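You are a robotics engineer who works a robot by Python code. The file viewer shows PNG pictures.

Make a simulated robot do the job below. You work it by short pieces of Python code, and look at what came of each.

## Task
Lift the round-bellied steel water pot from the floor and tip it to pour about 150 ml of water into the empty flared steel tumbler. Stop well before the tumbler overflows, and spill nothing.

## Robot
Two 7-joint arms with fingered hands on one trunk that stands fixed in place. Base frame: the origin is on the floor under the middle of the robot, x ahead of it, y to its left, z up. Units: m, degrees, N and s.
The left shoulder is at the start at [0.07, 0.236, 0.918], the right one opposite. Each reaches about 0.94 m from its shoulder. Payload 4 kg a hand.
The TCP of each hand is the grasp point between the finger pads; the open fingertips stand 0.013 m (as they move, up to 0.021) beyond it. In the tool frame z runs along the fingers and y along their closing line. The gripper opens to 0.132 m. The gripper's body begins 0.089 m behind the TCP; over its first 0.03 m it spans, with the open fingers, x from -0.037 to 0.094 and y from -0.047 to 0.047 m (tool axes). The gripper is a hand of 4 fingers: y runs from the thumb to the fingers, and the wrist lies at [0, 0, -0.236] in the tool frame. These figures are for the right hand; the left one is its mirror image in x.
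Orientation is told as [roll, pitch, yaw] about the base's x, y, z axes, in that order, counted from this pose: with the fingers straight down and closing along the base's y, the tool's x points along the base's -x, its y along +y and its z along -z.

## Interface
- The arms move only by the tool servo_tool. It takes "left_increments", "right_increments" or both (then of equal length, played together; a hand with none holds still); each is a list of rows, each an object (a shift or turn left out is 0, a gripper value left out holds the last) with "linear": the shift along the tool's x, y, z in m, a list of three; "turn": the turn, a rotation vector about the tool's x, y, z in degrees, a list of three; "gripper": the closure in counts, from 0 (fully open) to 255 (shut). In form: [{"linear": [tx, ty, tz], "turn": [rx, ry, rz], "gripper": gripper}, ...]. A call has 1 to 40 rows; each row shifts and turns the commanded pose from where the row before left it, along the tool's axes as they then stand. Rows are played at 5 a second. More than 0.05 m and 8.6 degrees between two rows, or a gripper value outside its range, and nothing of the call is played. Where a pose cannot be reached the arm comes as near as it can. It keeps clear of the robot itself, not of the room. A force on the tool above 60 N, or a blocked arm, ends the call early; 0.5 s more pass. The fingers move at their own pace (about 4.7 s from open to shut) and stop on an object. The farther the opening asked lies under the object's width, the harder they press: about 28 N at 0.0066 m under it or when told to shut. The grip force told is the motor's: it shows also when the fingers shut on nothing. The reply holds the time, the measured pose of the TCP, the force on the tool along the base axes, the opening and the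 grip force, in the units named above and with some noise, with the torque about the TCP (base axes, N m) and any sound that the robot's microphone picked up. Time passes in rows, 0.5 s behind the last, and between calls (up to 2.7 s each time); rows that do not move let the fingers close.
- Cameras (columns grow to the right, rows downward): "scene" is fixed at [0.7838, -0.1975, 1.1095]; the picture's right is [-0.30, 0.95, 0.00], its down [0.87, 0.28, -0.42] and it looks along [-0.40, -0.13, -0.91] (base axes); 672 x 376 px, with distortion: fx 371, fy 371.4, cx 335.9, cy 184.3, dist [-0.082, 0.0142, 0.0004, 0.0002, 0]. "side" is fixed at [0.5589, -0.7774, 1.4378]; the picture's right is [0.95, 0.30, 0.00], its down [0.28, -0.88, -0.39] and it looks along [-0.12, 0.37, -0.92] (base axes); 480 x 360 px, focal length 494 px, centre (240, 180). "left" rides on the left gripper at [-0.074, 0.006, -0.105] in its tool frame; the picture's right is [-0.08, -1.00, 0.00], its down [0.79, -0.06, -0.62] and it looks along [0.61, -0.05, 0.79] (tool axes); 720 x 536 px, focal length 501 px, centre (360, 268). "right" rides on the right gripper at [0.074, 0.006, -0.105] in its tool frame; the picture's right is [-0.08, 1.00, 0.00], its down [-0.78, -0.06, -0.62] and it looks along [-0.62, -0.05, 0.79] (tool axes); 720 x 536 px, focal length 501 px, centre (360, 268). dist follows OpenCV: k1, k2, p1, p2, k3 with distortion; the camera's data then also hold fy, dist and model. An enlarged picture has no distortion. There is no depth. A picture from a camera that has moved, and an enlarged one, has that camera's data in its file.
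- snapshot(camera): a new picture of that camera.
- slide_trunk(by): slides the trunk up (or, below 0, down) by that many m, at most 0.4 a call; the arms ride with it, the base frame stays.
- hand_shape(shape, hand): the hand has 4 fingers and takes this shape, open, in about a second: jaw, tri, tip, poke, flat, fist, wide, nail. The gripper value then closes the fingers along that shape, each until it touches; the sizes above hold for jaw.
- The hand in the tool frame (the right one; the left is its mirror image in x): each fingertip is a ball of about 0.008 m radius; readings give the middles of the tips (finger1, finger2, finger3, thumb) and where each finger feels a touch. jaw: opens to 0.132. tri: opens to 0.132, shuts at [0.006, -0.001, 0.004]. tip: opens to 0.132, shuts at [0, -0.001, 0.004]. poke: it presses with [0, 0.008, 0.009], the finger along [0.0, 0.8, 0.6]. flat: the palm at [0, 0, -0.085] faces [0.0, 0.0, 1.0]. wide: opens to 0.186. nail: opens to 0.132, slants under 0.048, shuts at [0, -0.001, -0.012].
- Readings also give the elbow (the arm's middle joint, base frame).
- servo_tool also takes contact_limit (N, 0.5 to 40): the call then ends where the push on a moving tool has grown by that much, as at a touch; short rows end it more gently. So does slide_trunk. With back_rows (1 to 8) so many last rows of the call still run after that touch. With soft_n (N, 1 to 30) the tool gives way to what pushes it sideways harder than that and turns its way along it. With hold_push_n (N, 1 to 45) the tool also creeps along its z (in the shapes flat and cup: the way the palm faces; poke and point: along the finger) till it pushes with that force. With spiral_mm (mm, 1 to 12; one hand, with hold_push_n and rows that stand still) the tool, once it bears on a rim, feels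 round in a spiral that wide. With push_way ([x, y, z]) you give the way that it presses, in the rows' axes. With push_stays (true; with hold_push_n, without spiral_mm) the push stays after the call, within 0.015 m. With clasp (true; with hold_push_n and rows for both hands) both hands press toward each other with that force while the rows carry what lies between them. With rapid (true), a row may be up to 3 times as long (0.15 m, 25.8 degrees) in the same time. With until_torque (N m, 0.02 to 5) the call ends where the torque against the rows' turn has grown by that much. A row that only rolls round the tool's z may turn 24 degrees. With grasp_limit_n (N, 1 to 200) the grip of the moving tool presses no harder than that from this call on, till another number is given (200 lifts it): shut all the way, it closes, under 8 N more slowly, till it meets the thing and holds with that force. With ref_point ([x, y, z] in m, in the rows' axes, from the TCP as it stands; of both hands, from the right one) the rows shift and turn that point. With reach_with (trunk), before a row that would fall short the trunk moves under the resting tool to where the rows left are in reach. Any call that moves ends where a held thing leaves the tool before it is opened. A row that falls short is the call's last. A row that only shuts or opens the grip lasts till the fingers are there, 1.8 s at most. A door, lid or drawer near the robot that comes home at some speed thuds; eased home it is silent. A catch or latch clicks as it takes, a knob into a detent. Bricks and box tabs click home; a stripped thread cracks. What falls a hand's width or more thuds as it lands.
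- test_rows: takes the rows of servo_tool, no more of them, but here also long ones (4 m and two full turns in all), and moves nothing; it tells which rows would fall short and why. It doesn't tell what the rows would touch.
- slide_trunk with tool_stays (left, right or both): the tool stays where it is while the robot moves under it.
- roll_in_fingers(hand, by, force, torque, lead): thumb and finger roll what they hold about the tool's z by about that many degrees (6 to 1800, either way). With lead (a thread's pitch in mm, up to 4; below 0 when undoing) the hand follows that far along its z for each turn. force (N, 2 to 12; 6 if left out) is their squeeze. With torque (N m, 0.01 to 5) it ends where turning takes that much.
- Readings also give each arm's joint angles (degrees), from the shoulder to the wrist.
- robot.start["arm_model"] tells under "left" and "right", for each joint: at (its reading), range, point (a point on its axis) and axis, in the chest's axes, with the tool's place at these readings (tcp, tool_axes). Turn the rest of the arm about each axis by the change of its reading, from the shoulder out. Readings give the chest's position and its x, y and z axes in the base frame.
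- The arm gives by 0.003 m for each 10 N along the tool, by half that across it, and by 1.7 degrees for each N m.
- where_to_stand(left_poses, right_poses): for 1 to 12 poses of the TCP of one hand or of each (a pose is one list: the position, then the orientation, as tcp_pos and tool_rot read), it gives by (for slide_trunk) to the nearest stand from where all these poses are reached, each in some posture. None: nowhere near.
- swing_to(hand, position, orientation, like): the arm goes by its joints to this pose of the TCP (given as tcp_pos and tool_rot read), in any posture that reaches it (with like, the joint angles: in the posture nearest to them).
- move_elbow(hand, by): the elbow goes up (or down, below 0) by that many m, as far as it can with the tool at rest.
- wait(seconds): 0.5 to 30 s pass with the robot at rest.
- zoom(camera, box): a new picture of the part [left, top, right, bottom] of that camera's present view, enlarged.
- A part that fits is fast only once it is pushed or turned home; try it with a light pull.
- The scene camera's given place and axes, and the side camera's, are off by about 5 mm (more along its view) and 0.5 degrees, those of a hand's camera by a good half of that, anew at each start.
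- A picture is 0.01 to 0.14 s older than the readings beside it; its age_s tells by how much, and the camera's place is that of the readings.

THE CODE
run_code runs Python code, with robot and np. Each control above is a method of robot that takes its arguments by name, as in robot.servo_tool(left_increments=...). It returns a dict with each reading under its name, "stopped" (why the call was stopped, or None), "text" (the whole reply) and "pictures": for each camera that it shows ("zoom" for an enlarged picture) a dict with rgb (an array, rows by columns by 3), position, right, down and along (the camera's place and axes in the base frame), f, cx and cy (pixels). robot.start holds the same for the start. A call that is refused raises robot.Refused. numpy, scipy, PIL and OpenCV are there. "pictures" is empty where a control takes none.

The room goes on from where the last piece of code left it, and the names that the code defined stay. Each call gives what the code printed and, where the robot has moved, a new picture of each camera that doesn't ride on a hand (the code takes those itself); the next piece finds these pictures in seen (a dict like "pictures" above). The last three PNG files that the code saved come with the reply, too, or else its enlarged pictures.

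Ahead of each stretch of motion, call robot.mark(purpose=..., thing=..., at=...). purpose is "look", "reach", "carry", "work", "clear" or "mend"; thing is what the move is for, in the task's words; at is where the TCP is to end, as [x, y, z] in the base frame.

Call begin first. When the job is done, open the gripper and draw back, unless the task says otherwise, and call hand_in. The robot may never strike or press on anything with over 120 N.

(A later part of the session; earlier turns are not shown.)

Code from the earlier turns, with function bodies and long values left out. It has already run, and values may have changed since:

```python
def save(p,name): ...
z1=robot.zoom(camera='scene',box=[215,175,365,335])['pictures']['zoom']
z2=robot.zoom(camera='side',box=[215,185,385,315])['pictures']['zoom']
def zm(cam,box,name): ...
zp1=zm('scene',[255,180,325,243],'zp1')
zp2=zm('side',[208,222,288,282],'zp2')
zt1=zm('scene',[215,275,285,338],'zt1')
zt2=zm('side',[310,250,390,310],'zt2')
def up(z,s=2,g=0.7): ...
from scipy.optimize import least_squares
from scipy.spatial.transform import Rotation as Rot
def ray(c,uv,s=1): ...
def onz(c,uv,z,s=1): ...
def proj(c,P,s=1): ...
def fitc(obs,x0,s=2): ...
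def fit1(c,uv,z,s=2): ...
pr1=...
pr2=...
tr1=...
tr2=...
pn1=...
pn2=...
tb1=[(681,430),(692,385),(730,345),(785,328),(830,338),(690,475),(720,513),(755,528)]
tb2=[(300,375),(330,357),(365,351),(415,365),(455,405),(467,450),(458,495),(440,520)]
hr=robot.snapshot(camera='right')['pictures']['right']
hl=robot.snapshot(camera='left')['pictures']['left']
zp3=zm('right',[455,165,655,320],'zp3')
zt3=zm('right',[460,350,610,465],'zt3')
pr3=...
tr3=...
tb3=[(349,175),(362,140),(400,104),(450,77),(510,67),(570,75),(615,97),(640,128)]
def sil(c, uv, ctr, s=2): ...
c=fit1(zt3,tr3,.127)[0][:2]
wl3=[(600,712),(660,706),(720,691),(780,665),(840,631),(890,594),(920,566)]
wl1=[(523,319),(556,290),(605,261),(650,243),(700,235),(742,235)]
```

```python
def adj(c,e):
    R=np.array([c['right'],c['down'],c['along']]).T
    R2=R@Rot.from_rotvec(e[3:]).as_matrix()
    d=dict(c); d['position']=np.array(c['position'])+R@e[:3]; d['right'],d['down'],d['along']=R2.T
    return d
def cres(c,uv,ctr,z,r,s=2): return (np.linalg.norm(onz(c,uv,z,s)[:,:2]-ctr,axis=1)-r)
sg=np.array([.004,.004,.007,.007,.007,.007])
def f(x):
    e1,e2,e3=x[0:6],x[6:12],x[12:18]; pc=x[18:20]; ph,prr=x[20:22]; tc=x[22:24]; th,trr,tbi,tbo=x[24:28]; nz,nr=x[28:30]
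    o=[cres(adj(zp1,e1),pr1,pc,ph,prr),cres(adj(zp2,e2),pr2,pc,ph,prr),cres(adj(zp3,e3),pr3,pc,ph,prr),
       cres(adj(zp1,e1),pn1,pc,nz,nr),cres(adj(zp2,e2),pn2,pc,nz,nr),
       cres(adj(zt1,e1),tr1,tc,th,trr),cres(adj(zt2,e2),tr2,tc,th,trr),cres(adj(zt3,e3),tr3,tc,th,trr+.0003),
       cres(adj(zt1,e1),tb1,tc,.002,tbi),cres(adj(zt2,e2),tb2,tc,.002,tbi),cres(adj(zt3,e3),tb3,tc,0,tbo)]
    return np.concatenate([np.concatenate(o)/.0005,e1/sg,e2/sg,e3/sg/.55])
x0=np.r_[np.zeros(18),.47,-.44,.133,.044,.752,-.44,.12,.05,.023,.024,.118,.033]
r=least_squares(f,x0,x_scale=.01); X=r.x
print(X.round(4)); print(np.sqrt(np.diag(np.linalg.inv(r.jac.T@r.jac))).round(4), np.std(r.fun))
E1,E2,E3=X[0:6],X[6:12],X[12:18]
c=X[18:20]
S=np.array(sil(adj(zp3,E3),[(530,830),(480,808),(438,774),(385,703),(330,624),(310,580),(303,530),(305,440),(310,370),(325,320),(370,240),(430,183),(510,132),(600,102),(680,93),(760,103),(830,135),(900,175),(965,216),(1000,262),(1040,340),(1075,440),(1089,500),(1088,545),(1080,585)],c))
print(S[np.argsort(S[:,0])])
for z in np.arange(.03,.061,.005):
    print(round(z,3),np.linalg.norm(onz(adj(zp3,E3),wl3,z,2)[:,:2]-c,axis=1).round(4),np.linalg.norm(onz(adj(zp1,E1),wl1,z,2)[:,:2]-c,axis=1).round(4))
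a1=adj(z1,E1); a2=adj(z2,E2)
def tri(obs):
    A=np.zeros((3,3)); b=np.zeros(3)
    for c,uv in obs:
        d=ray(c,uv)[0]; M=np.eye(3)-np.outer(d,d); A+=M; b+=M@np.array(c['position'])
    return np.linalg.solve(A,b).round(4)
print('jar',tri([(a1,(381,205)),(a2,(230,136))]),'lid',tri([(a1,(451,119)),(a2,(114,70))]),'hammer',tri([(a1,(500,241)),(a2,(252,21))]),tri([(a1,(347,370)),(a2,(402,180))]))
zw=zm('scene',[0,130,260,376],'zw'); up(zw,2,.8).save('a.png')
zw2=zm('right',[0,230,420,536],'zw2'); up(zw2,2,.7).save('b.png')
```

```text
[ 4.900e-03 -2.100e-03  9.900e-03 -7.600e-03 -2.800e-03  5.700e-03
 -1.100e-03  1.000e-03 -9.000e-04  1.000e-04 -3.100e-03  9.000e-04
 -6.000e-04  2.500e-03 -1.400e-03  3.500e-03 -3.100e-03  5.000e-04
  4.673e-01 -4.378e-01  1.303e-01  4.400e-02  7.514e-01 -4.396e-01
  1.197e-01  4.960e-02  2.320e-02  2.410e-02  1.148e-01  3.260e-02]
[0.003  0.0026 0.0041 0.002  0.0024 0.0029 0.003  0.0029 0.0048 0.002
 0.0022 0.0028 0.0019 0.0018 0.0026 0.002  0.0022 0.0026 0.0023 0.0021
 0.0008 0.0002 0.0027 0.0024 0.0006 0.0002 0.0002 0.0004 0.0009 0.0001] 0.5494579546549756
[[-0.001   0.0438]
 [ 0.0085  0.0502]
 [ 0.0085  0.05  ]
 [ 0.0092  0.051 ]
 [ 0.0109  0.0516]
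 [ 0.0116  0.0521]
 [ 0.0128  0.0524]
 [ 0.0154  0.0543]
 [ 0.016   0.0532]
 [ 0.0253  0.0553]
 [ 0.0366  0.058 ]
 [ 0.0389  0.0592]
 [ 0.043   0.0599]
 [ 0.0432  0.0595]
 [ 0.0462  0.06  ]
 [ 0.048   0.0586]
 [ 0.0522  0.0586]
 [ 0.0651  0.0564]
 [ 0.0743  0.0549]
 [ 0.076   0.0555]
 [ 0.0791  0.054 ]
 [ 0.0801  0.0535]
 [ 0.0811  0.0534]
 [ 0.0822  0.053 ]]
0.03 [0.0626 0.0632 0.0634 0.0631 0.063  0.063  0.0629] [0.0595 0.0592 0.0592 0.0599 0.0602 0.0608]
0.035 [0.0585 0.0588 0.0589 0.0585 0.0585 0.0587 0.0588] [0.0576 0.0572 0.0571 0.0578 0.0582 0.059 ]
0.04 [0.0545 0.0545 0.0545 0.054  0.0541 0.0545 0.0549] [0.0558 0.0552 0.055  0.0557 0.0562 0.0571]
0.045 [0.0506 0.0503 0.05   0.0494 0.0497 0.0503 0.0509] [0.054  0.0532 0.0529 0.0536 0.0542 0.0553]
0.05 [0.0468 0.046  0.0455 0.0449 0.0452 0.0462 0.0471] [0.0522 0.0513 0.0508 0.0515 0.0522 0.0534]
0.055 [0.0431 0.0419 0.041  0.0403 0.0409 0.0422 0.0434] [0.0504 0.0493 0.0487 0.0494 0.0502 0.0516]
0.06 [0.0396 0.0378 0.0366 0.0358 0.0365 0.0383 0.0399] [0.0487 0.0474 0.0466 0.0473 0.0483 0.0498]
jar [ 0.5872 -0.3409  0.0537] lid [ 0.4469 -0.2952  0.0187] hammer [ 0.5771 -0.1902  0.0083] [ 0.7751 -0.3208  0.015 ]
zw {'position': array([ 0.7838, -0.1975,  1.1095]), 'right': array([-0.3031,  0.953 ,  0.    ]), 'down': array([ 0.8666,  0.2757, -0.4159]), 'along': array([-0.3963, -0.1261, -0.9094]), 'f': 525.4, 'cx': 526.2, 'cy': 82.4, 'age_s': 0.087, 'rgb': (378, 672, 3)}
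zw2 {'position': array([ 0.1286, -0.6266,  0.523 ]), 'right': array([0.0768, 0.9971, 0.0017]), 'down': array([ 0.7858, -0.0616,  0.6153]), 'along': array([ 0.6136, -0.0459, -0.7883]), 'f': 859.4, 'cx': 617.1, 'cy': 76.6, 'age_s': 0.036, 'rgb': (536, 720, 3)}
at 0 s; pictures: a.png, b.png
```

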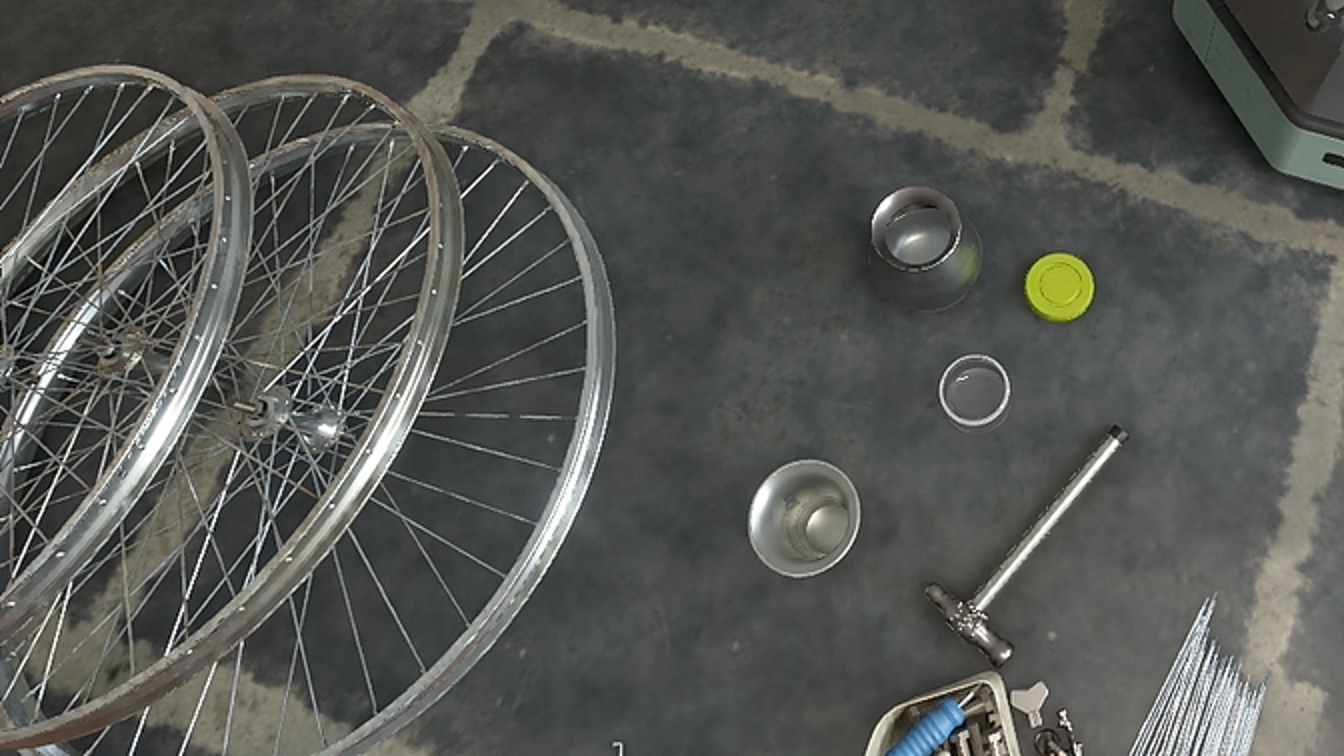

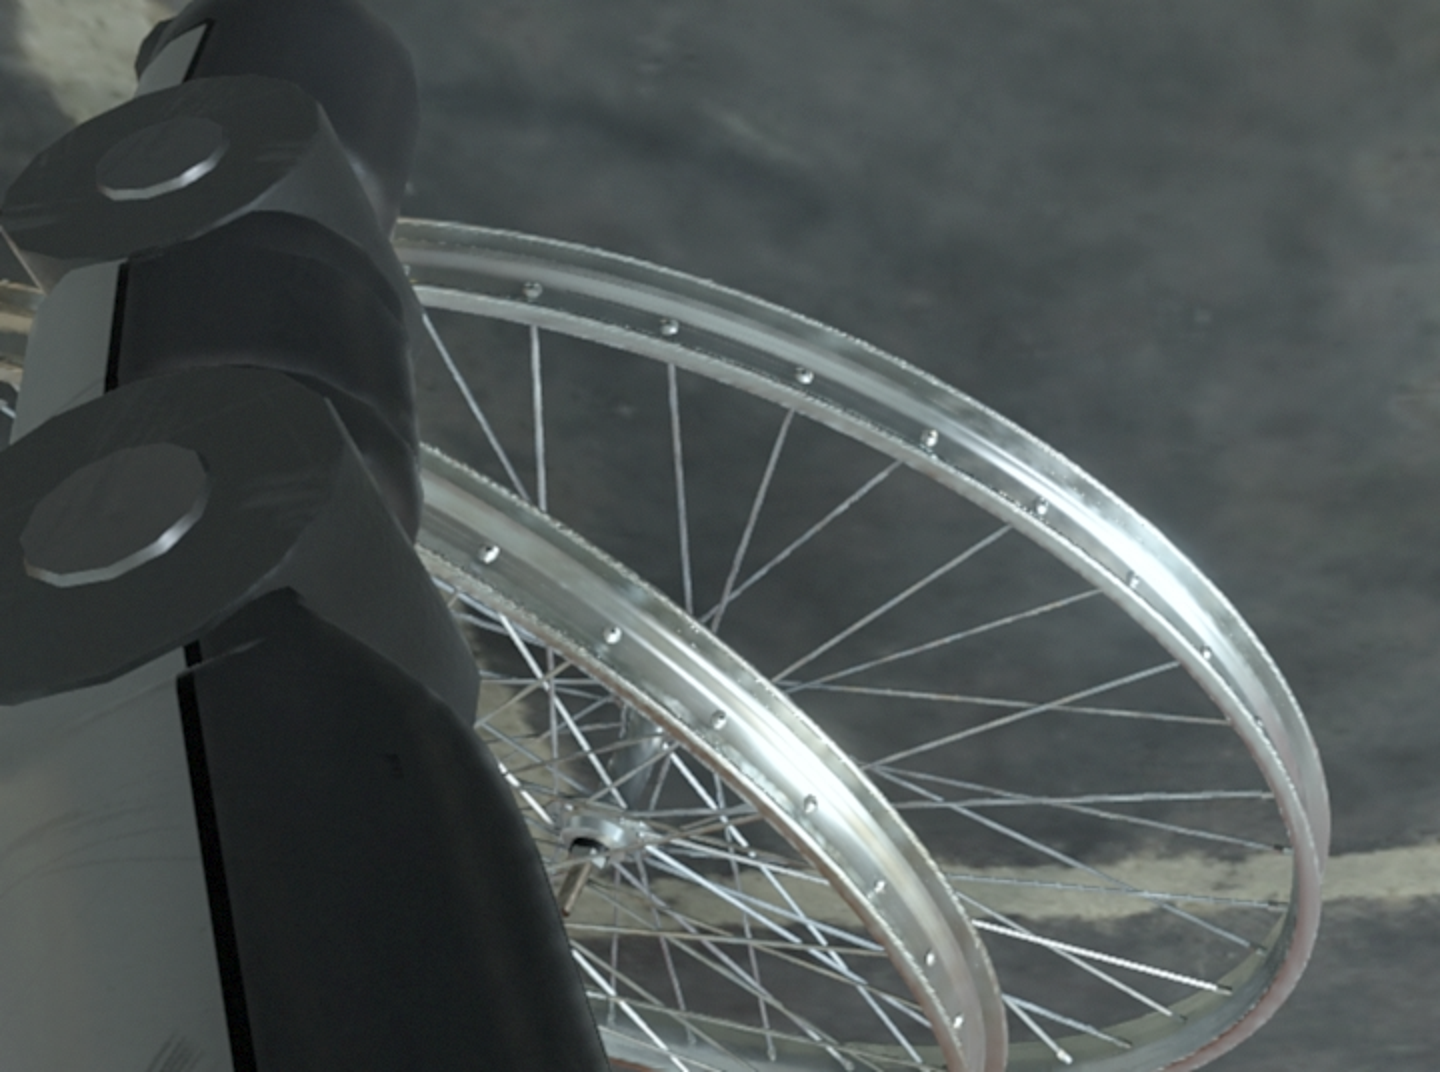

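```python
sd=adj(robot.start['pictures']['side'],E2)
zb=zm('scene',[370,20,580,215],'zb'); up(zb,2,.7).save('a.png')
zb2=zm('side',[40,0,290,185],'zb2'); up(zb2,2,.7).save('b.png')
# wheel: circle in 3D
w1=[(450,128),(520,160),(580,230),(610,310),(608,400),(575,510),(510,610),(430,700)]
w2=[(420,255),(533,290),(670,327),(805,376),(930,437),(1042,507),(1133,580),(1206,652),(1260,722),(1305,820),(1290,950),(1180,1050)]
def wres(x,obs):
    n=np.array([x[3],x[4],1.]); n/=np.linalg.norm(n); o=[]
    for c,uv in obs:
        d=ray(c,uv,2); p=c['position']; t=((x[:3]-p)@n)/(d@n); o.append(np.linalg.norm(p+d*t[:,None]-x[:3],axis=1)-x[5])
    return np.concatenate(o)
r=least_squares(wres,[.8,-1,.05,0,0,.3],args=([(adj(zw,E1),w1),(adj(zw2,E3),w2)],)); print('wheel',r.x.round(3),r.fun.std())
AM=robot.start['arm_model']
def fk(q,side='right',dz=0):
    m=AM[side]; R=np.eye(3); t=np.zeros(3); pts=[]
    for i in range(7):
        p=np.array(m['point'][i]); a=np.array(m['axis'][i]); a=a/np.linalg.norm(a)
        pts.append(R@p+t)
        Ri=Rot.from_rotvec(a*np.radians(q[i]-m['at'][i])).as_matrix()
        t=t+R@(p-Ri@p); R=R@Ri
    off=np.array([.0006,-.0025,.9168+dz])
    return R@np.array(m['tcp'])+t+off, R@np.array(m['tool_axes']).T, np.array(pts)+off
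def ik(p,Rt,q0,side='right',dz=0,w=1e-4):
    rg=np.array(AM[side]['range'])
    def f(q):
        a,b,_=fk(q,side,dz); return np.r_[a-p,.3*Rot.from_matrix(Rt.T@b).as_rotvec(),w*np.radians(q-q0)*10]
    r=least_squares(f,np.clip(q0,rg[:,0]+.1,rg[:,1]-.1),bounds=(rg[:,0],rg[:,1]),max_nfev=60)
    return r.x,np.linalg.norm(r.fun[:6])
R0=np.diag([-1.,1,-1])
def rpy2R(a): return Rot.from_euler('xyz',a,degrees=True).as_matrix()@R0
def R2rpy(R): return Rot.from_matrix(R@R0.T).as_euler('xyz',degrees=True)
def Rg(psi,phi,upc=1):
    psi,phi=np.radians([psi,phi]); z=np.array([np.cos(psi)*np.cos(phi),np.sin(psi)*np.cos(phi),-np.sin(phi)])
    y=upc*np.array([np.sin(psi),-np.cos(psi),0]); return np.array([np.cross(y,z),y,z]).T
PC=np.array([.4673,-.4378]); TC=np.array([.7514,-.4396])
rng=np.random.default_rng(0); rg=np.array(AM['right']['range'])
np.set_printoptions(suppress=True,linewidth=170)
for psi in (-20,0,25,50):
    print('psi',psi)
    for k in range(8):
        q,e=ik(np.r_[PC,.048],Rg(psi,20),rng.uniform(rg[:,0],rg[:,1]),dz=-.3)
        if e<.002: print(q.round(0),fk(q,dz=-.3)[2][3].round(2))
```

```text
zb {'position': array([ 0.7838, -0.1975,  1.1095]), 'right': array([-0.3031,  0.953 ,  0.    ]), 'down': array([ 0.8666,  0.2757, -0.4159]), 'along': array([-0.3963, -0.1261, -0.9094]), 'f': 684.7, 'cx': 67.3, 'cy': 319.0, 'age_s': 0.087, 'rgb': (378, 672, 3)}
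zb2 {'position': array([ 0.5589, -0.7774,  1.4378]), 'right': array([0.9538, 0.3004, 0.    ]), 'down': array([ 0.2772, -0.8799, -0.386 ]), 'along': array([-0.116 ,  0.3682, -0.9225]), 'f': 949.5, 'cx': 384.0, 'cy': 345.6, 'age_s': 0.077, 'rgb': (360, 480, 3)}
wheel [ 0.82  -0.965  0.069  0.039 -0.175  0.327] 0.005192518086420833
psi -20
[ 46. -14. 147.  80. -80. -50.  27.] [ 0.3  -0.17  0.36]
[-26.  15.   0.  91.  19.  -1. 113.] [-0.05 -0.33  0.3 ]
[ 35. -23. 125.  82. -70. -35.  38.] [ 0.25 -0.12  0.34]
psi 0
[  51.    7.  137.   72.   84.  -98. -131.] [ 0.32 -0.3   0.38]
[170. 125. 126.  82.  45.  -0. 151.] [ 0.05 -0.51  0.4 ]
[-26.  15.  18.  86. -17.  10. 104.] [-0.05 -0.34  0.31]
[170. 125. 126.  82.  45.  -0. 151.] [ 0.05 -0.51  0.4 ]
[  51.    7.  137.   72.   84.  -98. -131.] [ 0.32 -0.3   0.38]
psi 25
[  48.    3.  135.   72.  -20. -105.  -37.] [ 0.31 -0.27  0.37]
[  22.   61. -103.   64.   58.   17.  172.] [ 0.14 -0.52  0.43]
[  4.  11.  68.  52. -84. -19.  62.] [ 0.1  -0.33  0.28]
[  42.    2.  113.   67.   48. -107.  -87.] [ 0.29 -0.28  0.35]
[  47.    8.  147.   64.  -57. -107.   -8.] [ 0.3  -0.3   0.37]
psi 50
[  9.  56. -49.  50.  -9.  60. 123.] [ 0.12 -0.51  0.41]
[  35.   36.  114.    2.   65.  -83. -108.] [ 0.21 -0.46  0.39]
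[ 15.  48. -33.  34. -54.  58.  85.] [ 0.16 -0.48  0.39]
[ 12.  50. -34.  39. -46.  58.  93.] [ 0.14 -0.49  0.39]
[ 11.  51. -35.  41. -43.  58.  96.] [ 0.14 -0.49  0.39]
[  8.  55. -46.  49. -16.  60. 118.] [ 0.12 -0.51  0.41]
at 0 s; pictures: a.png, b.png
```

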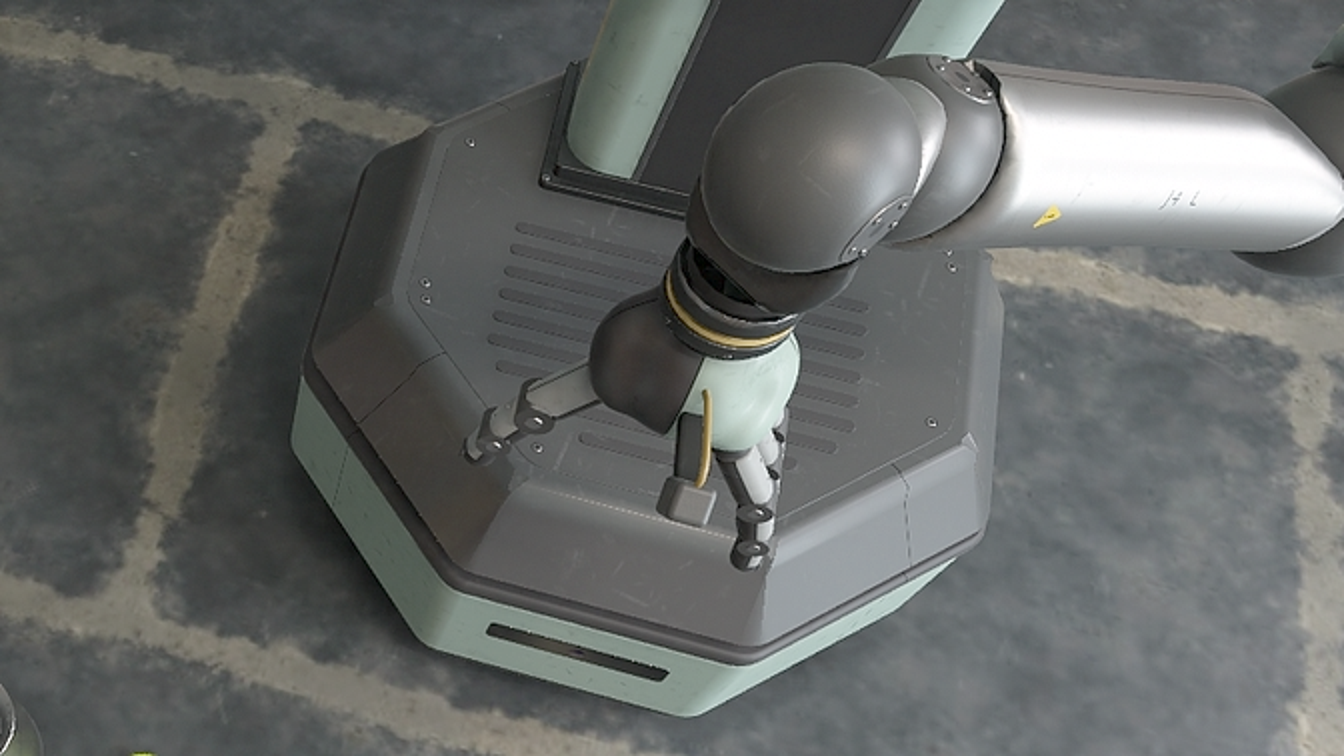

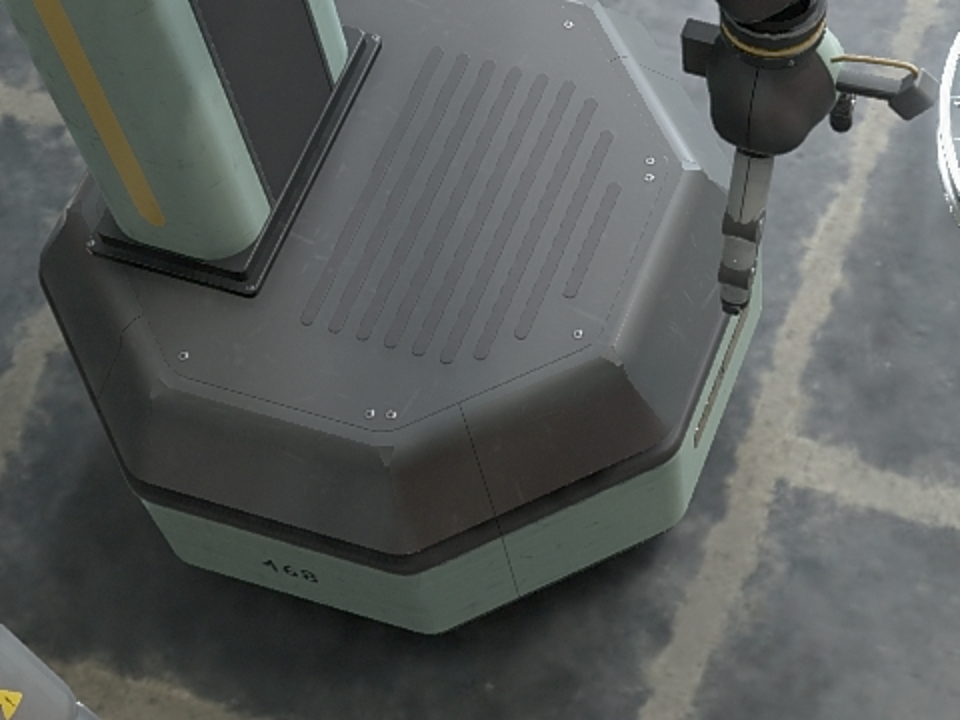

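```python
b1=adj(zb,E1); b2=adj(zb2,E2); h=lambda a:np.array(a)/2
print(tri([(b1,h((452,585))),(b2,h((675,455)))]),tri([(b1,h((303,375))),(b2,h((402,572)))]),tri([(b1,h((537,448))),(b2,h((578,333)))]),tri([(b1,h((520,482))),(b2,h((618,357)))]))
GZ=.048; H=.1303; RR=.044
def pourpose(psi,phi,th,lip,az=90):
    # pot tilted by th toward heading psi+az, lip at given point
    a=np.radians(psi+az); u=np.array([np.cos(a),np.sin(a),0]); Rt=Rot.from_rotvec(np.cross([0,0,1],u)*np.radians(th)).as_matrix()
    return lip-Rt@(RR*u+np.array([0,0,H-GZ])),Rt@Rg(psi,phi)
for dz in (-.25,-.3,-.35,-.39):
  print('dz',dz)
  for psi in (-35,-20,0,20):
    a=np.radians(psi+90); u=np.array([np.cos(a),np.sin(a)])
    out=[]
    for th in (0,50,85):
        p,R=pourpose(psi,20,th,np.r_[TC-.018*u,.15+ (85-th)/85*.07])
        q,e=ik(p,R,np.array([20,30,-10,60,0,10,110-th]),dz=dz)
        out.append(str(q.round(0))+' %.3f'%e)
    print(psi,*out)
for psi in (-20,0,20):
    a=np.radians(psi+90); u=np.array([np.cos(a),np.sin(a)])
    P=[list(np.r_[PC,GZ,R2rpy(Rg(psi,20))])]
    for th in (50,70,88):
        p,R=pourpose(psi,20,th,np.r_[TC-.018*u,.15]); P.append(list(np.r_[p,R2rpy(R)]))
    print(psi,robot.where_to_stand(right_poses=[[float(v) for v in p] for p in P])['text'])
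```

```text
[ 0.2674 -0.1081  0.1705] [ 0.1055 -0.2624  0.1614] [ 0.1884 -0.0803  0.2585] [ 0.2206 -0.0876  0.2562]
dz -0.25
-35 [ 20.  10.  -2.  50.  27.  -8. 109.] 0.000 [26.  4.  5. 40. 43.  3. 55.] 0.000 [36. -2. 28. 27. 39. 33.  9.] 0.000
-20 [ 18.  19.  -4.  51.   9.  -4. 114.] 0.000 [21. 13.  0. 46. 26.  1. 59.] 0.000 [27.  7.  8. 36. 32. 20. 21.] 0.000
0 [ 29.  28. -14.  31. -12.  16. 116.] 0.000 [27. 23. -5. 33.  3. 14. 64.] 0.000 [29. 18.  1. 29. 10. 26. 25.] 0.000
20 [ 45.  31. -62.  10.  -0.  41. 148.] 0.035 [ 43.  29. -39.  10.  -0.  34.  85.] 0.031 [ 41.  26. -22.  10.  -0.  40.  38.] 0.027
dz -0.3
-35 [ 16.  12.  -3.  64.  28. -18. 107.] 0.000 [21.  5.  1. 57. 45. -8. 50.] 0.000 [27.  0.  7. 45. 50. 12. 16.] 0.000
-20 [ 14.  22.  -4.  64.   9. -13. 115.] 0.000 [17. 15. -1. 60. 27. -9. 58.] 0.000 [20. 10.  2. 54. 34.  6. 20.] 0.000
0 [ 22.  32.  -9.  50. -13.   4. 120.] 0.000 [20. 26. -4. 52.  3.  2. 66.] 0.000 [20. 21. -1. 50. 12. 12. 28.] 0.000
20 [ 49.  33. -66.  10.  -0.  44. 152.] 0.010 [ 46.  31. -44.  10.  -0.  35.  89.] 0.005 [ 42.  28. -22.  13.  -2.  40.  38.] 0.000
dz -0.35
-35 [ 15.  14.  -4.  74.  29. -26. 104.] 0.000 [ 19.   6.   0.  68.  46. -15.  45.] 0.000 [24.  2.  3. 60. 51.  2. 10.] 0.000
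-20 [ 12.  24.  -3.  74.   7. -22. 116.] 0.000 [ 14.  17.  -1.  71.  27. -18.  56.] 0.000 [17. 12.  0. 66. 35. -3. 17.] 0.000
0 [ 18.  35.  -6.  62. -16.  -4. 124.] 0.000 [17. 29. -2. 63.  2. -7. 68.] 0.000 [17. 24. -1. 63. 12.  3. 29.] 0.000
20 [ 45.  40. -37.  27. -28.  30. 125.] 0.000 [ 34.  37. -15.  36. -19.  18.  69.] 0.000 [28. 33. -8. 42. -9. 22. 34.] 0.000
dz -0.39
-35 [ 15.  15.  -4.  81.  31. -33. 102.] 0.000 [ 19.   7.  -0.  75.  48. -21.  40.] 0.000 [22.  3.  2. 68. 52. -4.  5.] 0.000
-20 [ 12.  26.  -2.  81.   6. -28. 117.] 0.000 [ 14.  19.  -1.  78.  27. -24.  54.] 0.000 [16. 13. -0. 74. 35. -9. 15.] 0.000
0 [ 17.  37.  -5.  69. -18.  -9. 127.] 0.000 [ 15.  31.  -1.  71.  -0. -13.  69.] 0.000 [15. 25.  0. 70. 11. -4. 29.] 0.000
20 [ 39.  43. -24.  39. -35.  20. 121.] 0.000 [ 30.  39. -11.  48. -21.  11.  71.] 0.000 [ 25.  35.  -5.  53. -10.  15.  36.] 0.000
-20 by: -0.3
0 by: None
20 by: None
at 0 s; pictures: scene, side
```

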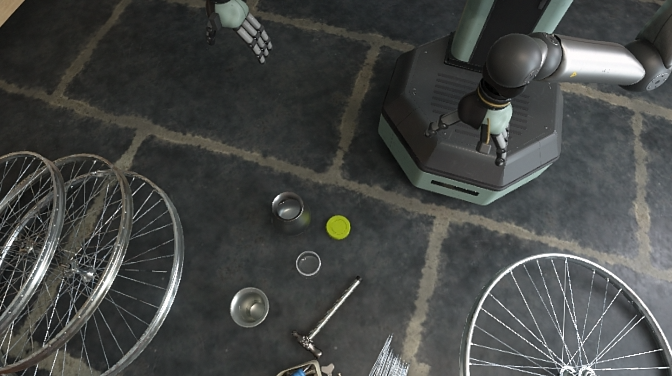

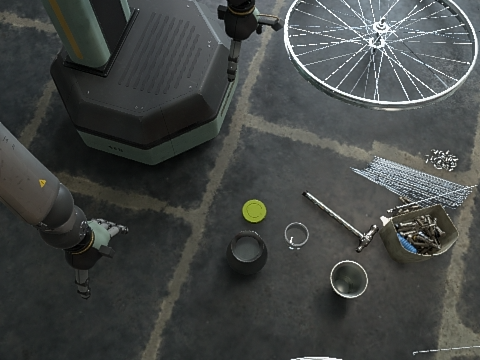

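```python
ct={'position':np.array([.074,.006,-.105]),'right':np.array([-.0768,.997,0]),'down':np.array([-.785,-.061,-.617]),'along':np.array([-.615,-.047,.787]),'f':501.3,'cx':360,'cy':268}
for uv in [(45,270),(32,372)]:
    d=ray(ct,uv)[0]
    for x in (.009,.012): print(uv,(ct['position']+d*(x-.074)/d[0]).round(4))
L=lambda p,R:[float(v) for v in np.r_[p,R2rpy(R)]]
for psi in (0,10,20,30,40):
    print('grasp',psi,robot.where_to_stand(right_poses=[L(np.r_[PC,GZ],Rg(psi,20))])['text'], ik(np.r_[PC,GZ],Rg(psi,20),np.array([0,45,-15,70,-20,10,130]),dz=-.3))
for psi in (-40,-30,-20,-10,0):
    a=np.radians(psi+90); u=np.array([np.cos(a),np.sin(a)])
    print('pour',psi,robot.where_to_stand(right_poses=[L(*pourpose(psi,20,th,np.r_[TC-.018*u,.15])) for th in (60,75,88)])['text'])
for side in ('left','right'):
    q=np.array(AM[side]['at']); p,R,_=fk(q,side)
    for dz in np.arange(-.02,-.33,-.02):
        q,e=ik(p,R,q,side,dz)
        if round(dz*100)%8==0: print(side,round(dz,2),q.round(0),round(e,4),fk(q,side,dz)[2][3].round(3))
print([k for k in robot.start])
zh=zm('scene',[190,0,290,75],'zh'); up(zh,2,.7).save('a.png')
zh=zm('side',[45,205,145,305],'zh'); up(zh,2,.7).save('b.png')
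```

```text
(45, 270) [ 0.009  -0.0708 -0.0155]
(45, 270) [ 0.012  -0.0673 -0.0196]
(32, 372) [ 0.009  -0.0576 -0.0461]
(32, 372) [ 0.012  -0.0547 -0.0488]
grasp 0 by: -0.3 (array([-28.30216197,  31.64396427,  -3.2609091 ,  86.33035774,   7.62893057,  10.65826335, 122.52010251]), np.float64(4.089555138957923e-06))
grasp 10 by: -0.3 (array([-26.97353766,  37.43490498,  -3.97821865,  82.10437915,   0.43016543,  18.85904512, 123.28005346]), np.float64(3.4395934246702457e-06))
grasp 20 by: -0.3 (array([-23.51102536,  42.94880055,  -6.71321134,  76.3715279 ,  -6.36393446,  27.87640187, 122.47848362]), np.float64(2.7448629359076306e-06))
grasp 30 by: -0.3 (array([-17.19901759,  48.01391323, -12.58106764,  69.02181631, -13.01879799,  37.52959894, 120.01311991]), np.float64(2.739945857049618e-06))
grasp 40 by: -0.3 (array([ -6.87381825,  52.23003535, -23.65136233,  59.75595029, -19.15549643,  47.96919745, 116.22282845]), np.float64(6.613043958321974e-06))
pour -40 by: -0.3
pour -30 by: -0.3
pour -20 by: -0.3
pour -10 by: -0.3
pour 0 by: None
left -0.08 [   2.   -2.  -49.  119.    0. -115.  139.] 0.0462 [0.102 0.197 0.491]
left -0.16 [   2.   -2.  -49.  127.    0. -115.  139.] 0.0984 [0.1   0.199 0.411]
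left -0.24 [   2.   -3.  -49.  133.    0. -115.  139.] 0.1497 [0.104 0.195 0.332]
left -0.32 [   4.   -5.  -49.  138.    0. -115.  139.] 0.2004 [0.116 0.182 0.255]
right -0.08 [ -2. 120. -64. 110. -21.  11.   9.] 0.0 [ 0.087 -0.551  0.985]
right -0.16 [  2. 132. -65. 115. -22.  19.  10.] 0.0 [ 0.074 -0.514  0.968]
right -0.24 [  6. 143. -64. 117. -24.  28.  10.] 0.0 [ 0.057 -0.468  0.937]
right -0.32 [ 17. 147. -58. 115. -42.  37.   4.] 0.0 [ 0.002 -0.447  0.867]
['stopped', 'text', 'clock', 'left_tcp_pos', 'left_tool_rot', 'left_wrist_force', 'left_wrist_torque', 'left_grip_width', 'left_gripper_force', 'left_shape', 'left_fingertips', 'left_joint angles', 'left_elbow', 'right_tcp_pos', 'right_tool_rot', 'right_wrist_force', 'right_wrist_torque', 'right_grip_width', 'right_gripper_force', 'right_shape', 'right_fingertips', 'right_joint angles', 'right_elbow', 'trunk travel left (down, up)', 'chest position', 'chest axes', 'pictures', 'arm_model']
zh {'position': array([ 0.7838, -0.1975,  1.1095]), 'right': array([-0.3031,  0.953 ,  0.    ]), 'down': array([ 0.8666,  0.2757, -0.4159]), 'along': array([-0.3963, -0.1261, -0.9094]), 'f': 1745.4, 'cx': 799.7, 'cy': 895.8, 'age_s': 0.087, 'rgb': (378, 672, 3)}
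zh {'position': array([ 0.5589, -0.7774,  1.4378]), 'right': array([0.9538, 0.3004, 0.    ]), 'down': array([ 0.2772, -0.8799, -0.386 ]), 'along': array([-0.116 ,  0.3682, -0.9225]), 'f': 1780.4, 'cx': 762.0, 'cy': -90.0, 'age_s': 0.077, 'rgb': (360, 480, 3)}
at 0 s; pictures: scene, side, a.png, b.png
```

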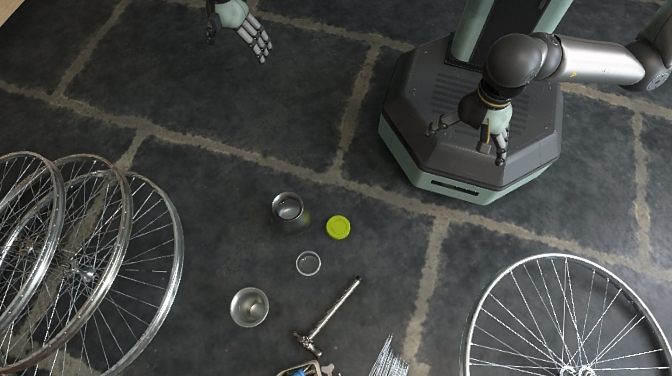

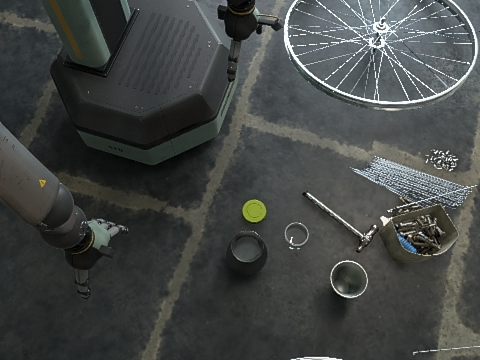

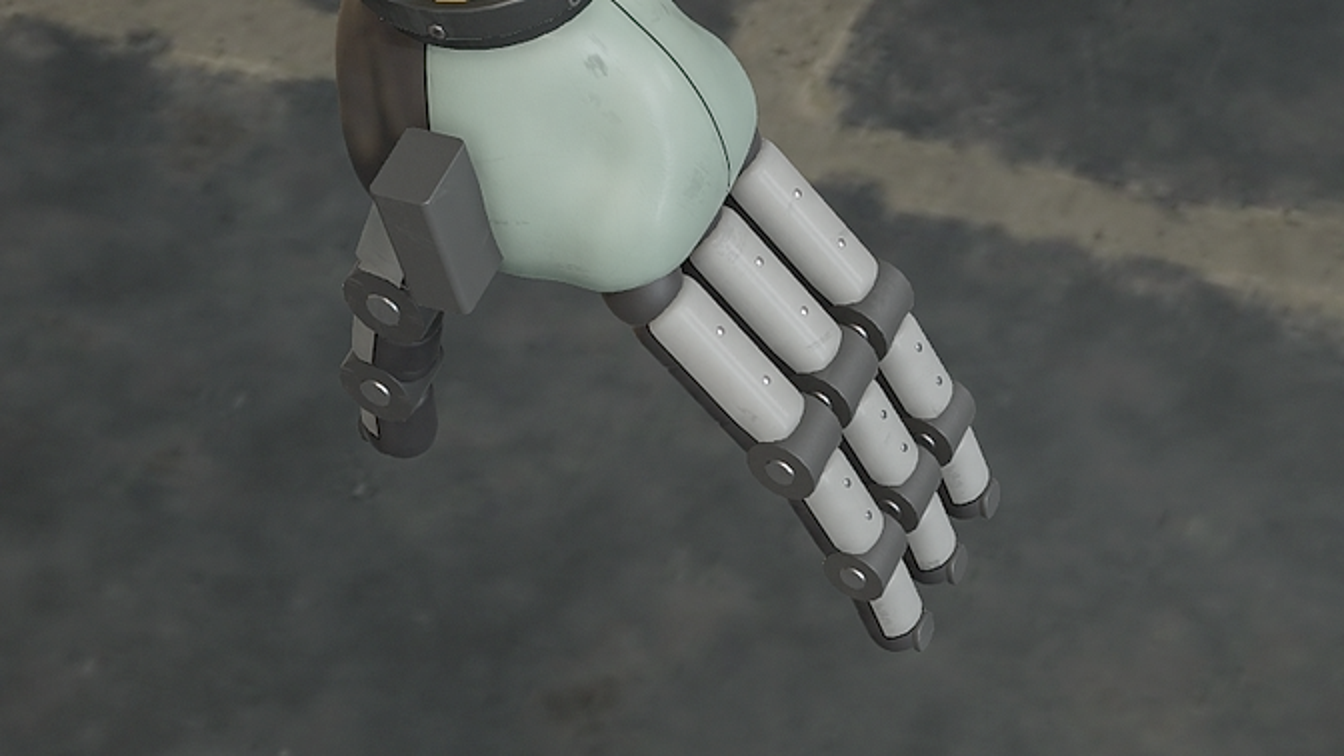

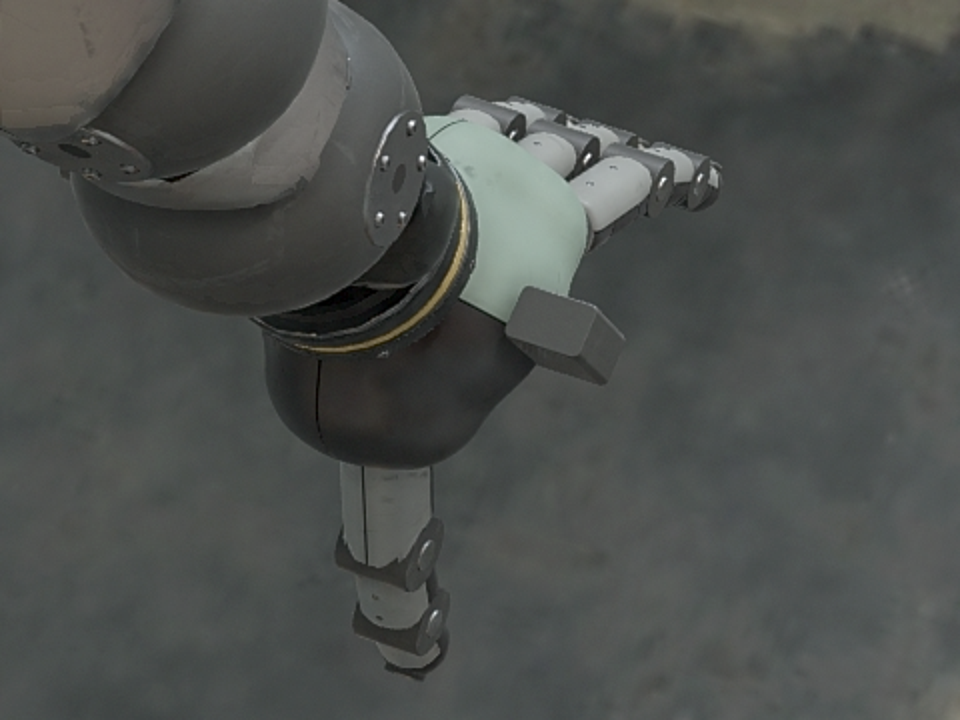

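```python
def rows_from(poses,p0,R0_,grip=None):
    rows=[]; p,R=np.array(p0),R0_
    for i,(pn,Rn) in enumerate(poses):
        r={'linear':[float(v) for v in R.T@(pn-p)],'turn':[float(v) for v in np.degrees(Rot.from_matrix(R.T@Rn).as_rotvec())]}
        if grip is not None and grip[i] is not None: r['gripper']=grip[i]
        rows.append(r); p,R=pn,Rn
    return rows
def mx(rows): return max(np.linalg.norm(r['linear']) for r in rows).round(4),max(np.linalg.norm(r['turn']) for r in rows).round(2)
def ease(t): t=np.clip(t,0,1); return t*t*(3-2*t)
def trap(t,a=.25):
    t=float(np.clip(t,0,1)); v=1/(1-a)
    return v*t*t/(2*a) if t<a else (1-v*(1-t)**2/(2*a) if t>1-a else v*(t-a/2))
def slerp(Ra,Rb,s): return Ra@Rot.from_rotvec(s*Rot.from_matrix(Ra.T@Rb).as_rotvec()).as_matrix()
def pose(r,side='right'): return np.array(r[side+'_tcp_pos']),rpy2R(r[side+'_tool_rot'])
DZ=-.28; PSI=25
hd=np.array([np.cos(np.radians(PSI)),np.sin(np.radians(PSI)),0])
pR,RR0=pose(robot.start); pL,RL0=pose(robot.start,'left')
pre=np.r_[PC,.15]-.13*hd; Rpre=Rg(PSI,3)
print('angle',np.degrees(Rot.from_matrix(RR0.T@Rpre).magnitude()))
N=26
PR=[(pR+(pre+[0,0,-DZ]-pR)*trap(i/N),slerp(RR0,Rpre,trap(i/N))) for i in range(1,N+1)]
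sh=np.array([.069,0,.917])
PL=[]
for i in range(1,N+1):
    Ry=Rot.from_rotvec([0,-np.radians(14)*ease(i/N),0]).as_matrix(); PL.append((sh+Ry@(pL-sh),Ry@RL0))
rR=rows_from(PR,pR,RR0); rL=rows_from(PL,pL,RL0); print(mx(rR),mx(rL),PL[-1][0])
print(robot.test_rows(right_increments=rR,left_increments=rL)['text'])
q=np.array(AM['right']['at'])
for i,(p,R) in enumerate(PR):
    q,e=ik(p,R,q)
    if i%5==0: print(q.round(0),round(e,4),fk(q)[2][3].round(2))
GZ=.111
a=np.radians(-20+90); u=np.array([np.cos(a),np.sin(a)])
later=[(np.r_[PC,GZ]+.012*hd,Rg(PSI,2)),(np.r_[PC,GZ+.1]+.012*hd,Rg(PSI,2))]+[pourpose(-20,2,th,np.r_[TC-d*u,z]) for th,d,z in ((0,.08,.24),(50,.025,.17),(70,.018,.15),(90,.018,.15))]
for p,R in later:
    q,e=ik(p,R,q,dz=DZ); print(q.round(0),round(e,4),fk(q,dz=DZ)[2][3:6].round(2).tolist())
print(robot.test_rows(right_increments=rows_from(PR+[(p-[0,0,DZ],R) for p,R in later],pR,RR0))['text'])
```

```text
angle 161.85122588456682
(np.float64(0.0104), np.float64(8.3)) (np.float64(0.0075), np.float64(0.81)) [ 0.43481162 -0.0623      0.52577684]
every row is in reach
left fingertips at the last pose, as now bent (base frame): [[0.459, 0.013, 0.527], [0.436, 0.013, 0.522], [0.414, 0.013, 0.516], [0.436, -0.137, 0.523]]
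right fingertips at the last pose, as now bent (base frame): [[0.386, -0.557, 0.454], [0.385, -0.557, 0.431], [0.384, -0.558, 0.408], [0.321, -0.423, 0.43]]
[ -5. 106. -61. 101. -23.   7.   6.] 0.0 [ 0.09 -0.58  0.99]
[ -3. 100. -56.  88. -32.  28.  16.] 0.0 [ 0.09 -0.58  0.95]
[  6.  84. -54.  61. -53.  59.  23.] 0.0 [ 0.09 -0.58  0.86]
[  3.  69. -46.  40. -64.  82.  36.] 0.0 [ 0.1  -0.55  0.77]
[-18.  45.  19.  42. -84.  56.  52.] 0.0 [ 0.02 -0.49  0.68]
[-23.  27.  43.  58. -80.  39.  72.] 0.0 [-0.02 -0.42  0.63]
[ -5.  25.  31.  48. -70.  34.  70.] 0.0 [[0.07, -0.4, 0.33], [0.21, -0.57, 0.16], [0.26, -0.53, 0.12]]
[-13.  17.  45.  80. -70.  20.  90.] 0.0 [[0.02, -0.36, 0.31], [0.2, -0.56, 0.25], [0.26, -0.53, 0.22]]
[ 19.   3.  44.  63. -22.   4.  76.] 0.0 [[0.2, -0.28, 0.32], [0.41, -0.45, 0.24], [0.49, -0.48, 0.23]]
[17.  6. 24. 58. -3. 13. 37.] 0.0 [[0.2, -0.28, 0.32], [0.44, -0.39, 0.22], [0.51, -0.42, 0.2]]
[17.  7. 17. 55.  4. 15. 23.] 0.0 [[0.2, -0.29, 0.32], [0.44, -0.37, 0.21], [0.51, -0.4, 0.19]]
[16.  8.  9. 57. 11. 14.  8.] 0.0 [[0.2, -0.29, 0.32], [0.45, -0.36, 0.21], [0.52, -0.39, 0.19]]
every row is in reach
right fingertips at the last pose, as now bent (base frame): [[0.751, -0.454, 0.549], [0.743, -0.475, 0.549], [0.734, -0.497, 0.549], [0.742, -0.475, 0.4]]
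at 0 s; pictures: scene, side
```

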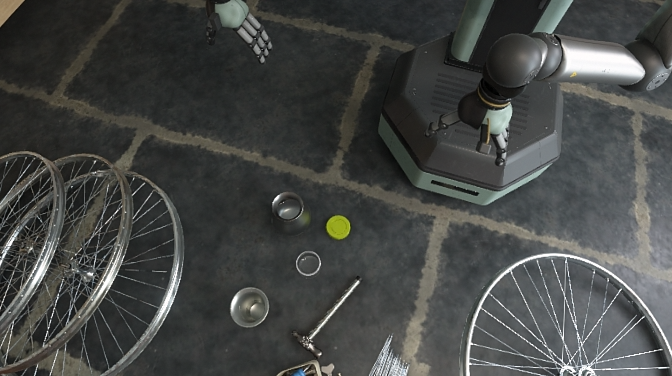

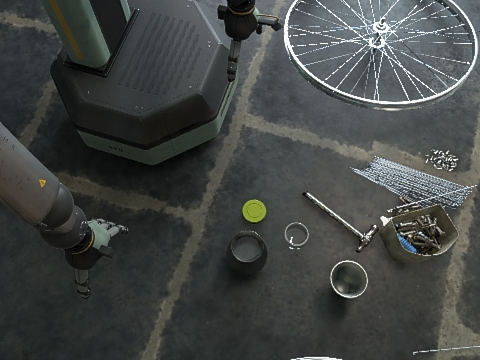

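```python
q0=np.array(AM['right']['at'])
q1,e=ik(pre+[0,0,-DZ],Rpre,np.array([-30,48,-5,85,-10,35,130])); print(q1.round(0),e)
N=26; PR=[]
for i in range(1,N+1):
    s=trap(i/N,.2); p,R,_=fk(q0+(q1-q0)*s)
    PR.append((pR+(pre+[0,0,-DZ]-pR)*s,R if i<N else Rpre))
PR=[(p,Rot.from_matrix(R).as_matrix()) for p,R in PR]
rR=rows_from(PR,pR,RR0); print(mx(rR))
q=q0
for i,(p,R) in enumerate(PR):
    q,e=ik(p,R,q)
    if i%5==0: print(q.round(0),round(e,4),fk(q)[2][3].round(2))
print(robot.test_rows(right_increments=rR,left_increments=rL)['text'])
print(robot.test_rows(right_increments=rows_from(PR+[(p-[0,0,DZ],R) for p,R in later],pR,RR0))['text'])
```

```text
[-42.  43.   7.  75.  -1.  59. 126.] 2.532067118920504e-06
(np.float64(0.0098), np.float64(8.35))
[ -5. 106. -62. 101. -22.   6.   6.] 0.0 [ 0.09 -0.58  0.99]
[ -0. 104. -69.  93. -11.  26.  24.] 0.0 [ 0.08 -0.58  0.97]
[  8.  95. -84.  79.  17.  50.  67.] 0.0 [ 0.07 -0.58  0.92]
[-10.  77. -74.  59.  64.  55. 133.] 0.0 [ 0.06 -0.57  0.81]
[-20.  63. -54.  57.  72.  51. 167.] 0.0 [ 0.02 -0.53  0.74]
[-26.  58. -43.  63.  67.  48. 172.] 0.0 [ 0.   -0.52  0.72]
every row is in reach
left fingertips at the last pose, as now bent (base frame): [[0.459, 0.013, 0.527], [0.436, 0.013, 0.522], [0.414, 0.013, 0.516], [0.436, -0.137, 0.523]]
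right fingertips at the last pose, as now bent (base frame): [[0.386, -0.557, 0.454], [0.385, -0.557, 0.431], [0.384, -0.558, 0.408], [0.321, -0.423, 0.431]]
every row is in reach
right fingertips at the last pose, as now bent (base frame): [[0.751, -0.455, 0.549], [0.743, -0.476, 0.549], [0.734, -0.497, 0.549], [0.742, -0.476, 0.4]]
at 0 s; pictures: scene, side
```

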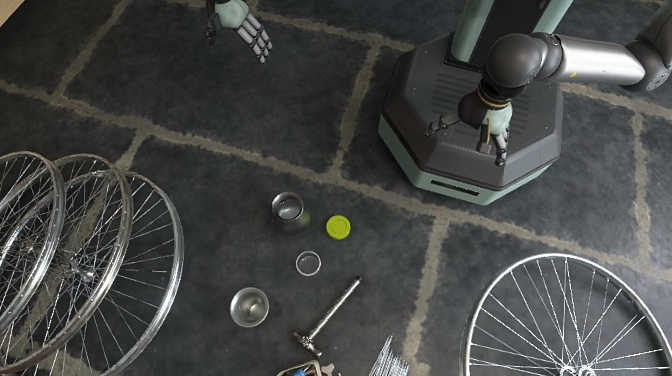

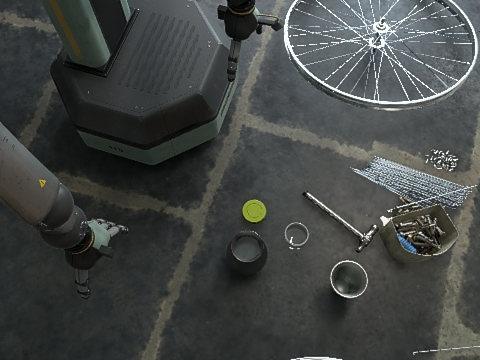

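```python
best=None
for b in (.4,.5,.6,.7):
    P2=[(p,slerp(slerp(RR0,Rpre,trap((i+1)/N,.2)),R,b)) for i,(p,R) in enumerate(PR)]
    q=q0
    for p,R in P2: q,e=ik(p,R,q)
    if best is None or abs(q[4])<best[0]: best=(abs(q[4]),b,P2,q)
print(best[1],best[3].round(0))
rR=rows_from(best[2],pR,RR0); t=robot.test_rows(right_increments=rR,left_increments=rL)['text']; print(t[:40],mx(rR))
if t.startswith('every row'):
    robot.mark(purpose='reach',thing='steel water pot',at=[float(v) for v in pre])
    r=robot.servo_tool(right_increments=rR,left_increments=rL); print(r['text'])
```

```text
0.4 [-38.  52. -15.  71.  38.  56. 152.]
every row is in reach
left fingertips at (np.float64(0.0098), np.float64(8.02))
clock: 6.2
left_tcp_pos: [0.4338, -0.0613, 0.5255]
left_tool_rot: [0.0, -13.7, -0.1]
left_wrist_force: [-0.6, 0.4, -0.2]
left_wrist_torque: [-0.04, 0.0, -0.02]
left_grip_width: 0.1318
left_gripper_force: 0.1
left_shape: jaw
left_fingertips: [[-0.023, 0.0742, 0.0045], [-0.0006, 0.0741, 0.0049], [0.0231, 0.0729, 0.0052], [0.0003, -0.0764, 0.0044]]
left_joint angles: [21.6, 1.3, -56.7, 109.8, 18.2, -114.0, 129.7]
left_elbow: [0.2146, 0.2174, 0.6]
right_tcp_pos: [0.3494, -0.4944, 0.4314]
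right_tool_rot: [2.2, 86.9, -152.5]
right_wrist_force: [0.5, -0.5, 0.6]
right_wrist_torque: [-0.03, -0.01, 0.01]
right_grip_width: 0.1324
right_gripper_force: 0.0
right_shape: jaw
right_fingertips: [[0.0226, 0.0736, 0.005], [0.0003, 0.0742, 0.0052], [-0.0223, 0.0744, 0.0049], [0.0009, -0.0752, 0.0034]]
right_joint angles: [-37.3, 53.9, -19.5, 70.9, 44.4, 55.1, 156.2]
right_elbow: [-0.0352, -0.5107, 0.7287]
left joints allow a turn about the tool's z of: [110.0, -50.0]
right joints allow a turn about the tool's z of: [100.0, -350.0]
trunk travel left (down, up): [-0.397, 0.543]
chest position: [0.0005, -0.0022, 0.9168]
chest axes: [[1.0, 0.0, -0.0014], [0.0, 1.0, 0.002], [0.0014, -0.002, 1.0]]
at 6 s; pictures: scene, side
```

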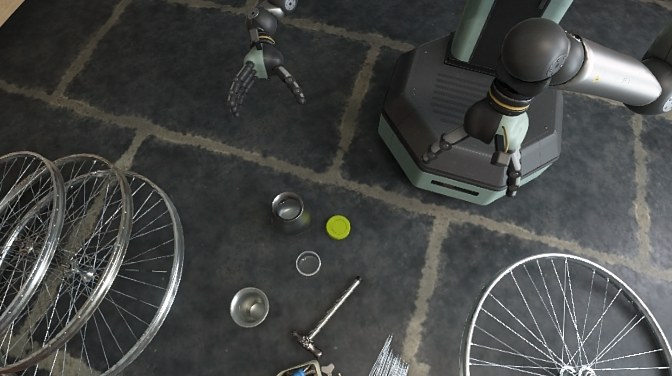

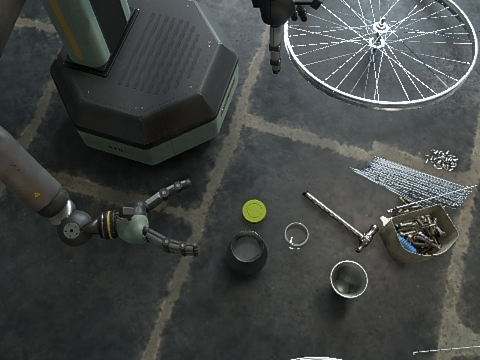

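```python
F0=[robot.start['right_wrist_force'],r['right_wrist_force']]
r=robot.slide_trunk(by=DZ); print(r['text']); F0.append(r['right_wrist_force'])
h1=robot.snapshot(camera='right')['pictures']['right']; up(h1,2,.6).save('a.png')
print({k:v for k,v in h1.items() if k!='rgb'})
```

```text
clock: 10.2
left_tcp_pos: [0.4351, -0.062, 0.2473]
left_tool_rot: [0.0, -13.7, -0.1]
left_wrist_force: [-0.5, 0.3, -0.4]
left_wrist_torque: [-0.01, -0.04, -0.02]
left_grip_width: 0.1318
left_gripper_force: 0.0
left_shape: jaw
left_fingertips: [[-0.023, 0.0742, 0.0045], [-0.0006, 0.0741, 0.0049], [0.0231, 0.0729, 0.0052], [0.0003, -0.0764, 0.0044]]
left_joint angles: [21.7, 1.2, -56.7, 109.9, 18.1, -114.1, 129.7]
left_elbow: [0.2148, 0.2185, 0.321]
right_tcp_pos: [0.3501, -0.4936, 0.1529]
right_tool_rot: [2.3, 86.9, -152.4]
right_wrist_force: [0.9, -0.6, -0.7]
right_wrist_torque: [-0.02, -0.02, 0.01]
right_grip_width: 0.1324
right_gripper_force: 0.1
right_shape: jaw
right_fingertips: [[0.0226, 0.0736, 0.005], [0.0003, 0.0742, 0.0052], [-0.0223, 0.0744, 0.0049], [0.0009, -0.0752, 0.0034]]
right_joint angles: [-37.6, 53.8, -18.8, 71.3, 43.5, 55.1, 155.5]
right_elbow: [-0.0377, -0.51, 0.448]
trunk travel left (down, up): [-0.117, 0.823]
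chest position: [0.001, -0.0013, 0.6375]
chest axes: [[1.0, 0.0, -0.0014], [0.0, 1.0, 0.0021], [0.0014, -0.0021, 1.0]]
{'position': array([ 0.2603, -0.5401,  0.2312]), 'right': array([ 0.4205, -0.9042, -0.0752]), 'down': array([-0.6192, -0.2253, -0.7522]), 'along': array([ 0.6632,  0.3629, -0.6547]), 'f': 501.3, 'cx': 360.0, 'cy': 268.0, 'age_s': 0.042}
at 10 s; pictures: scene, side, a.png
```

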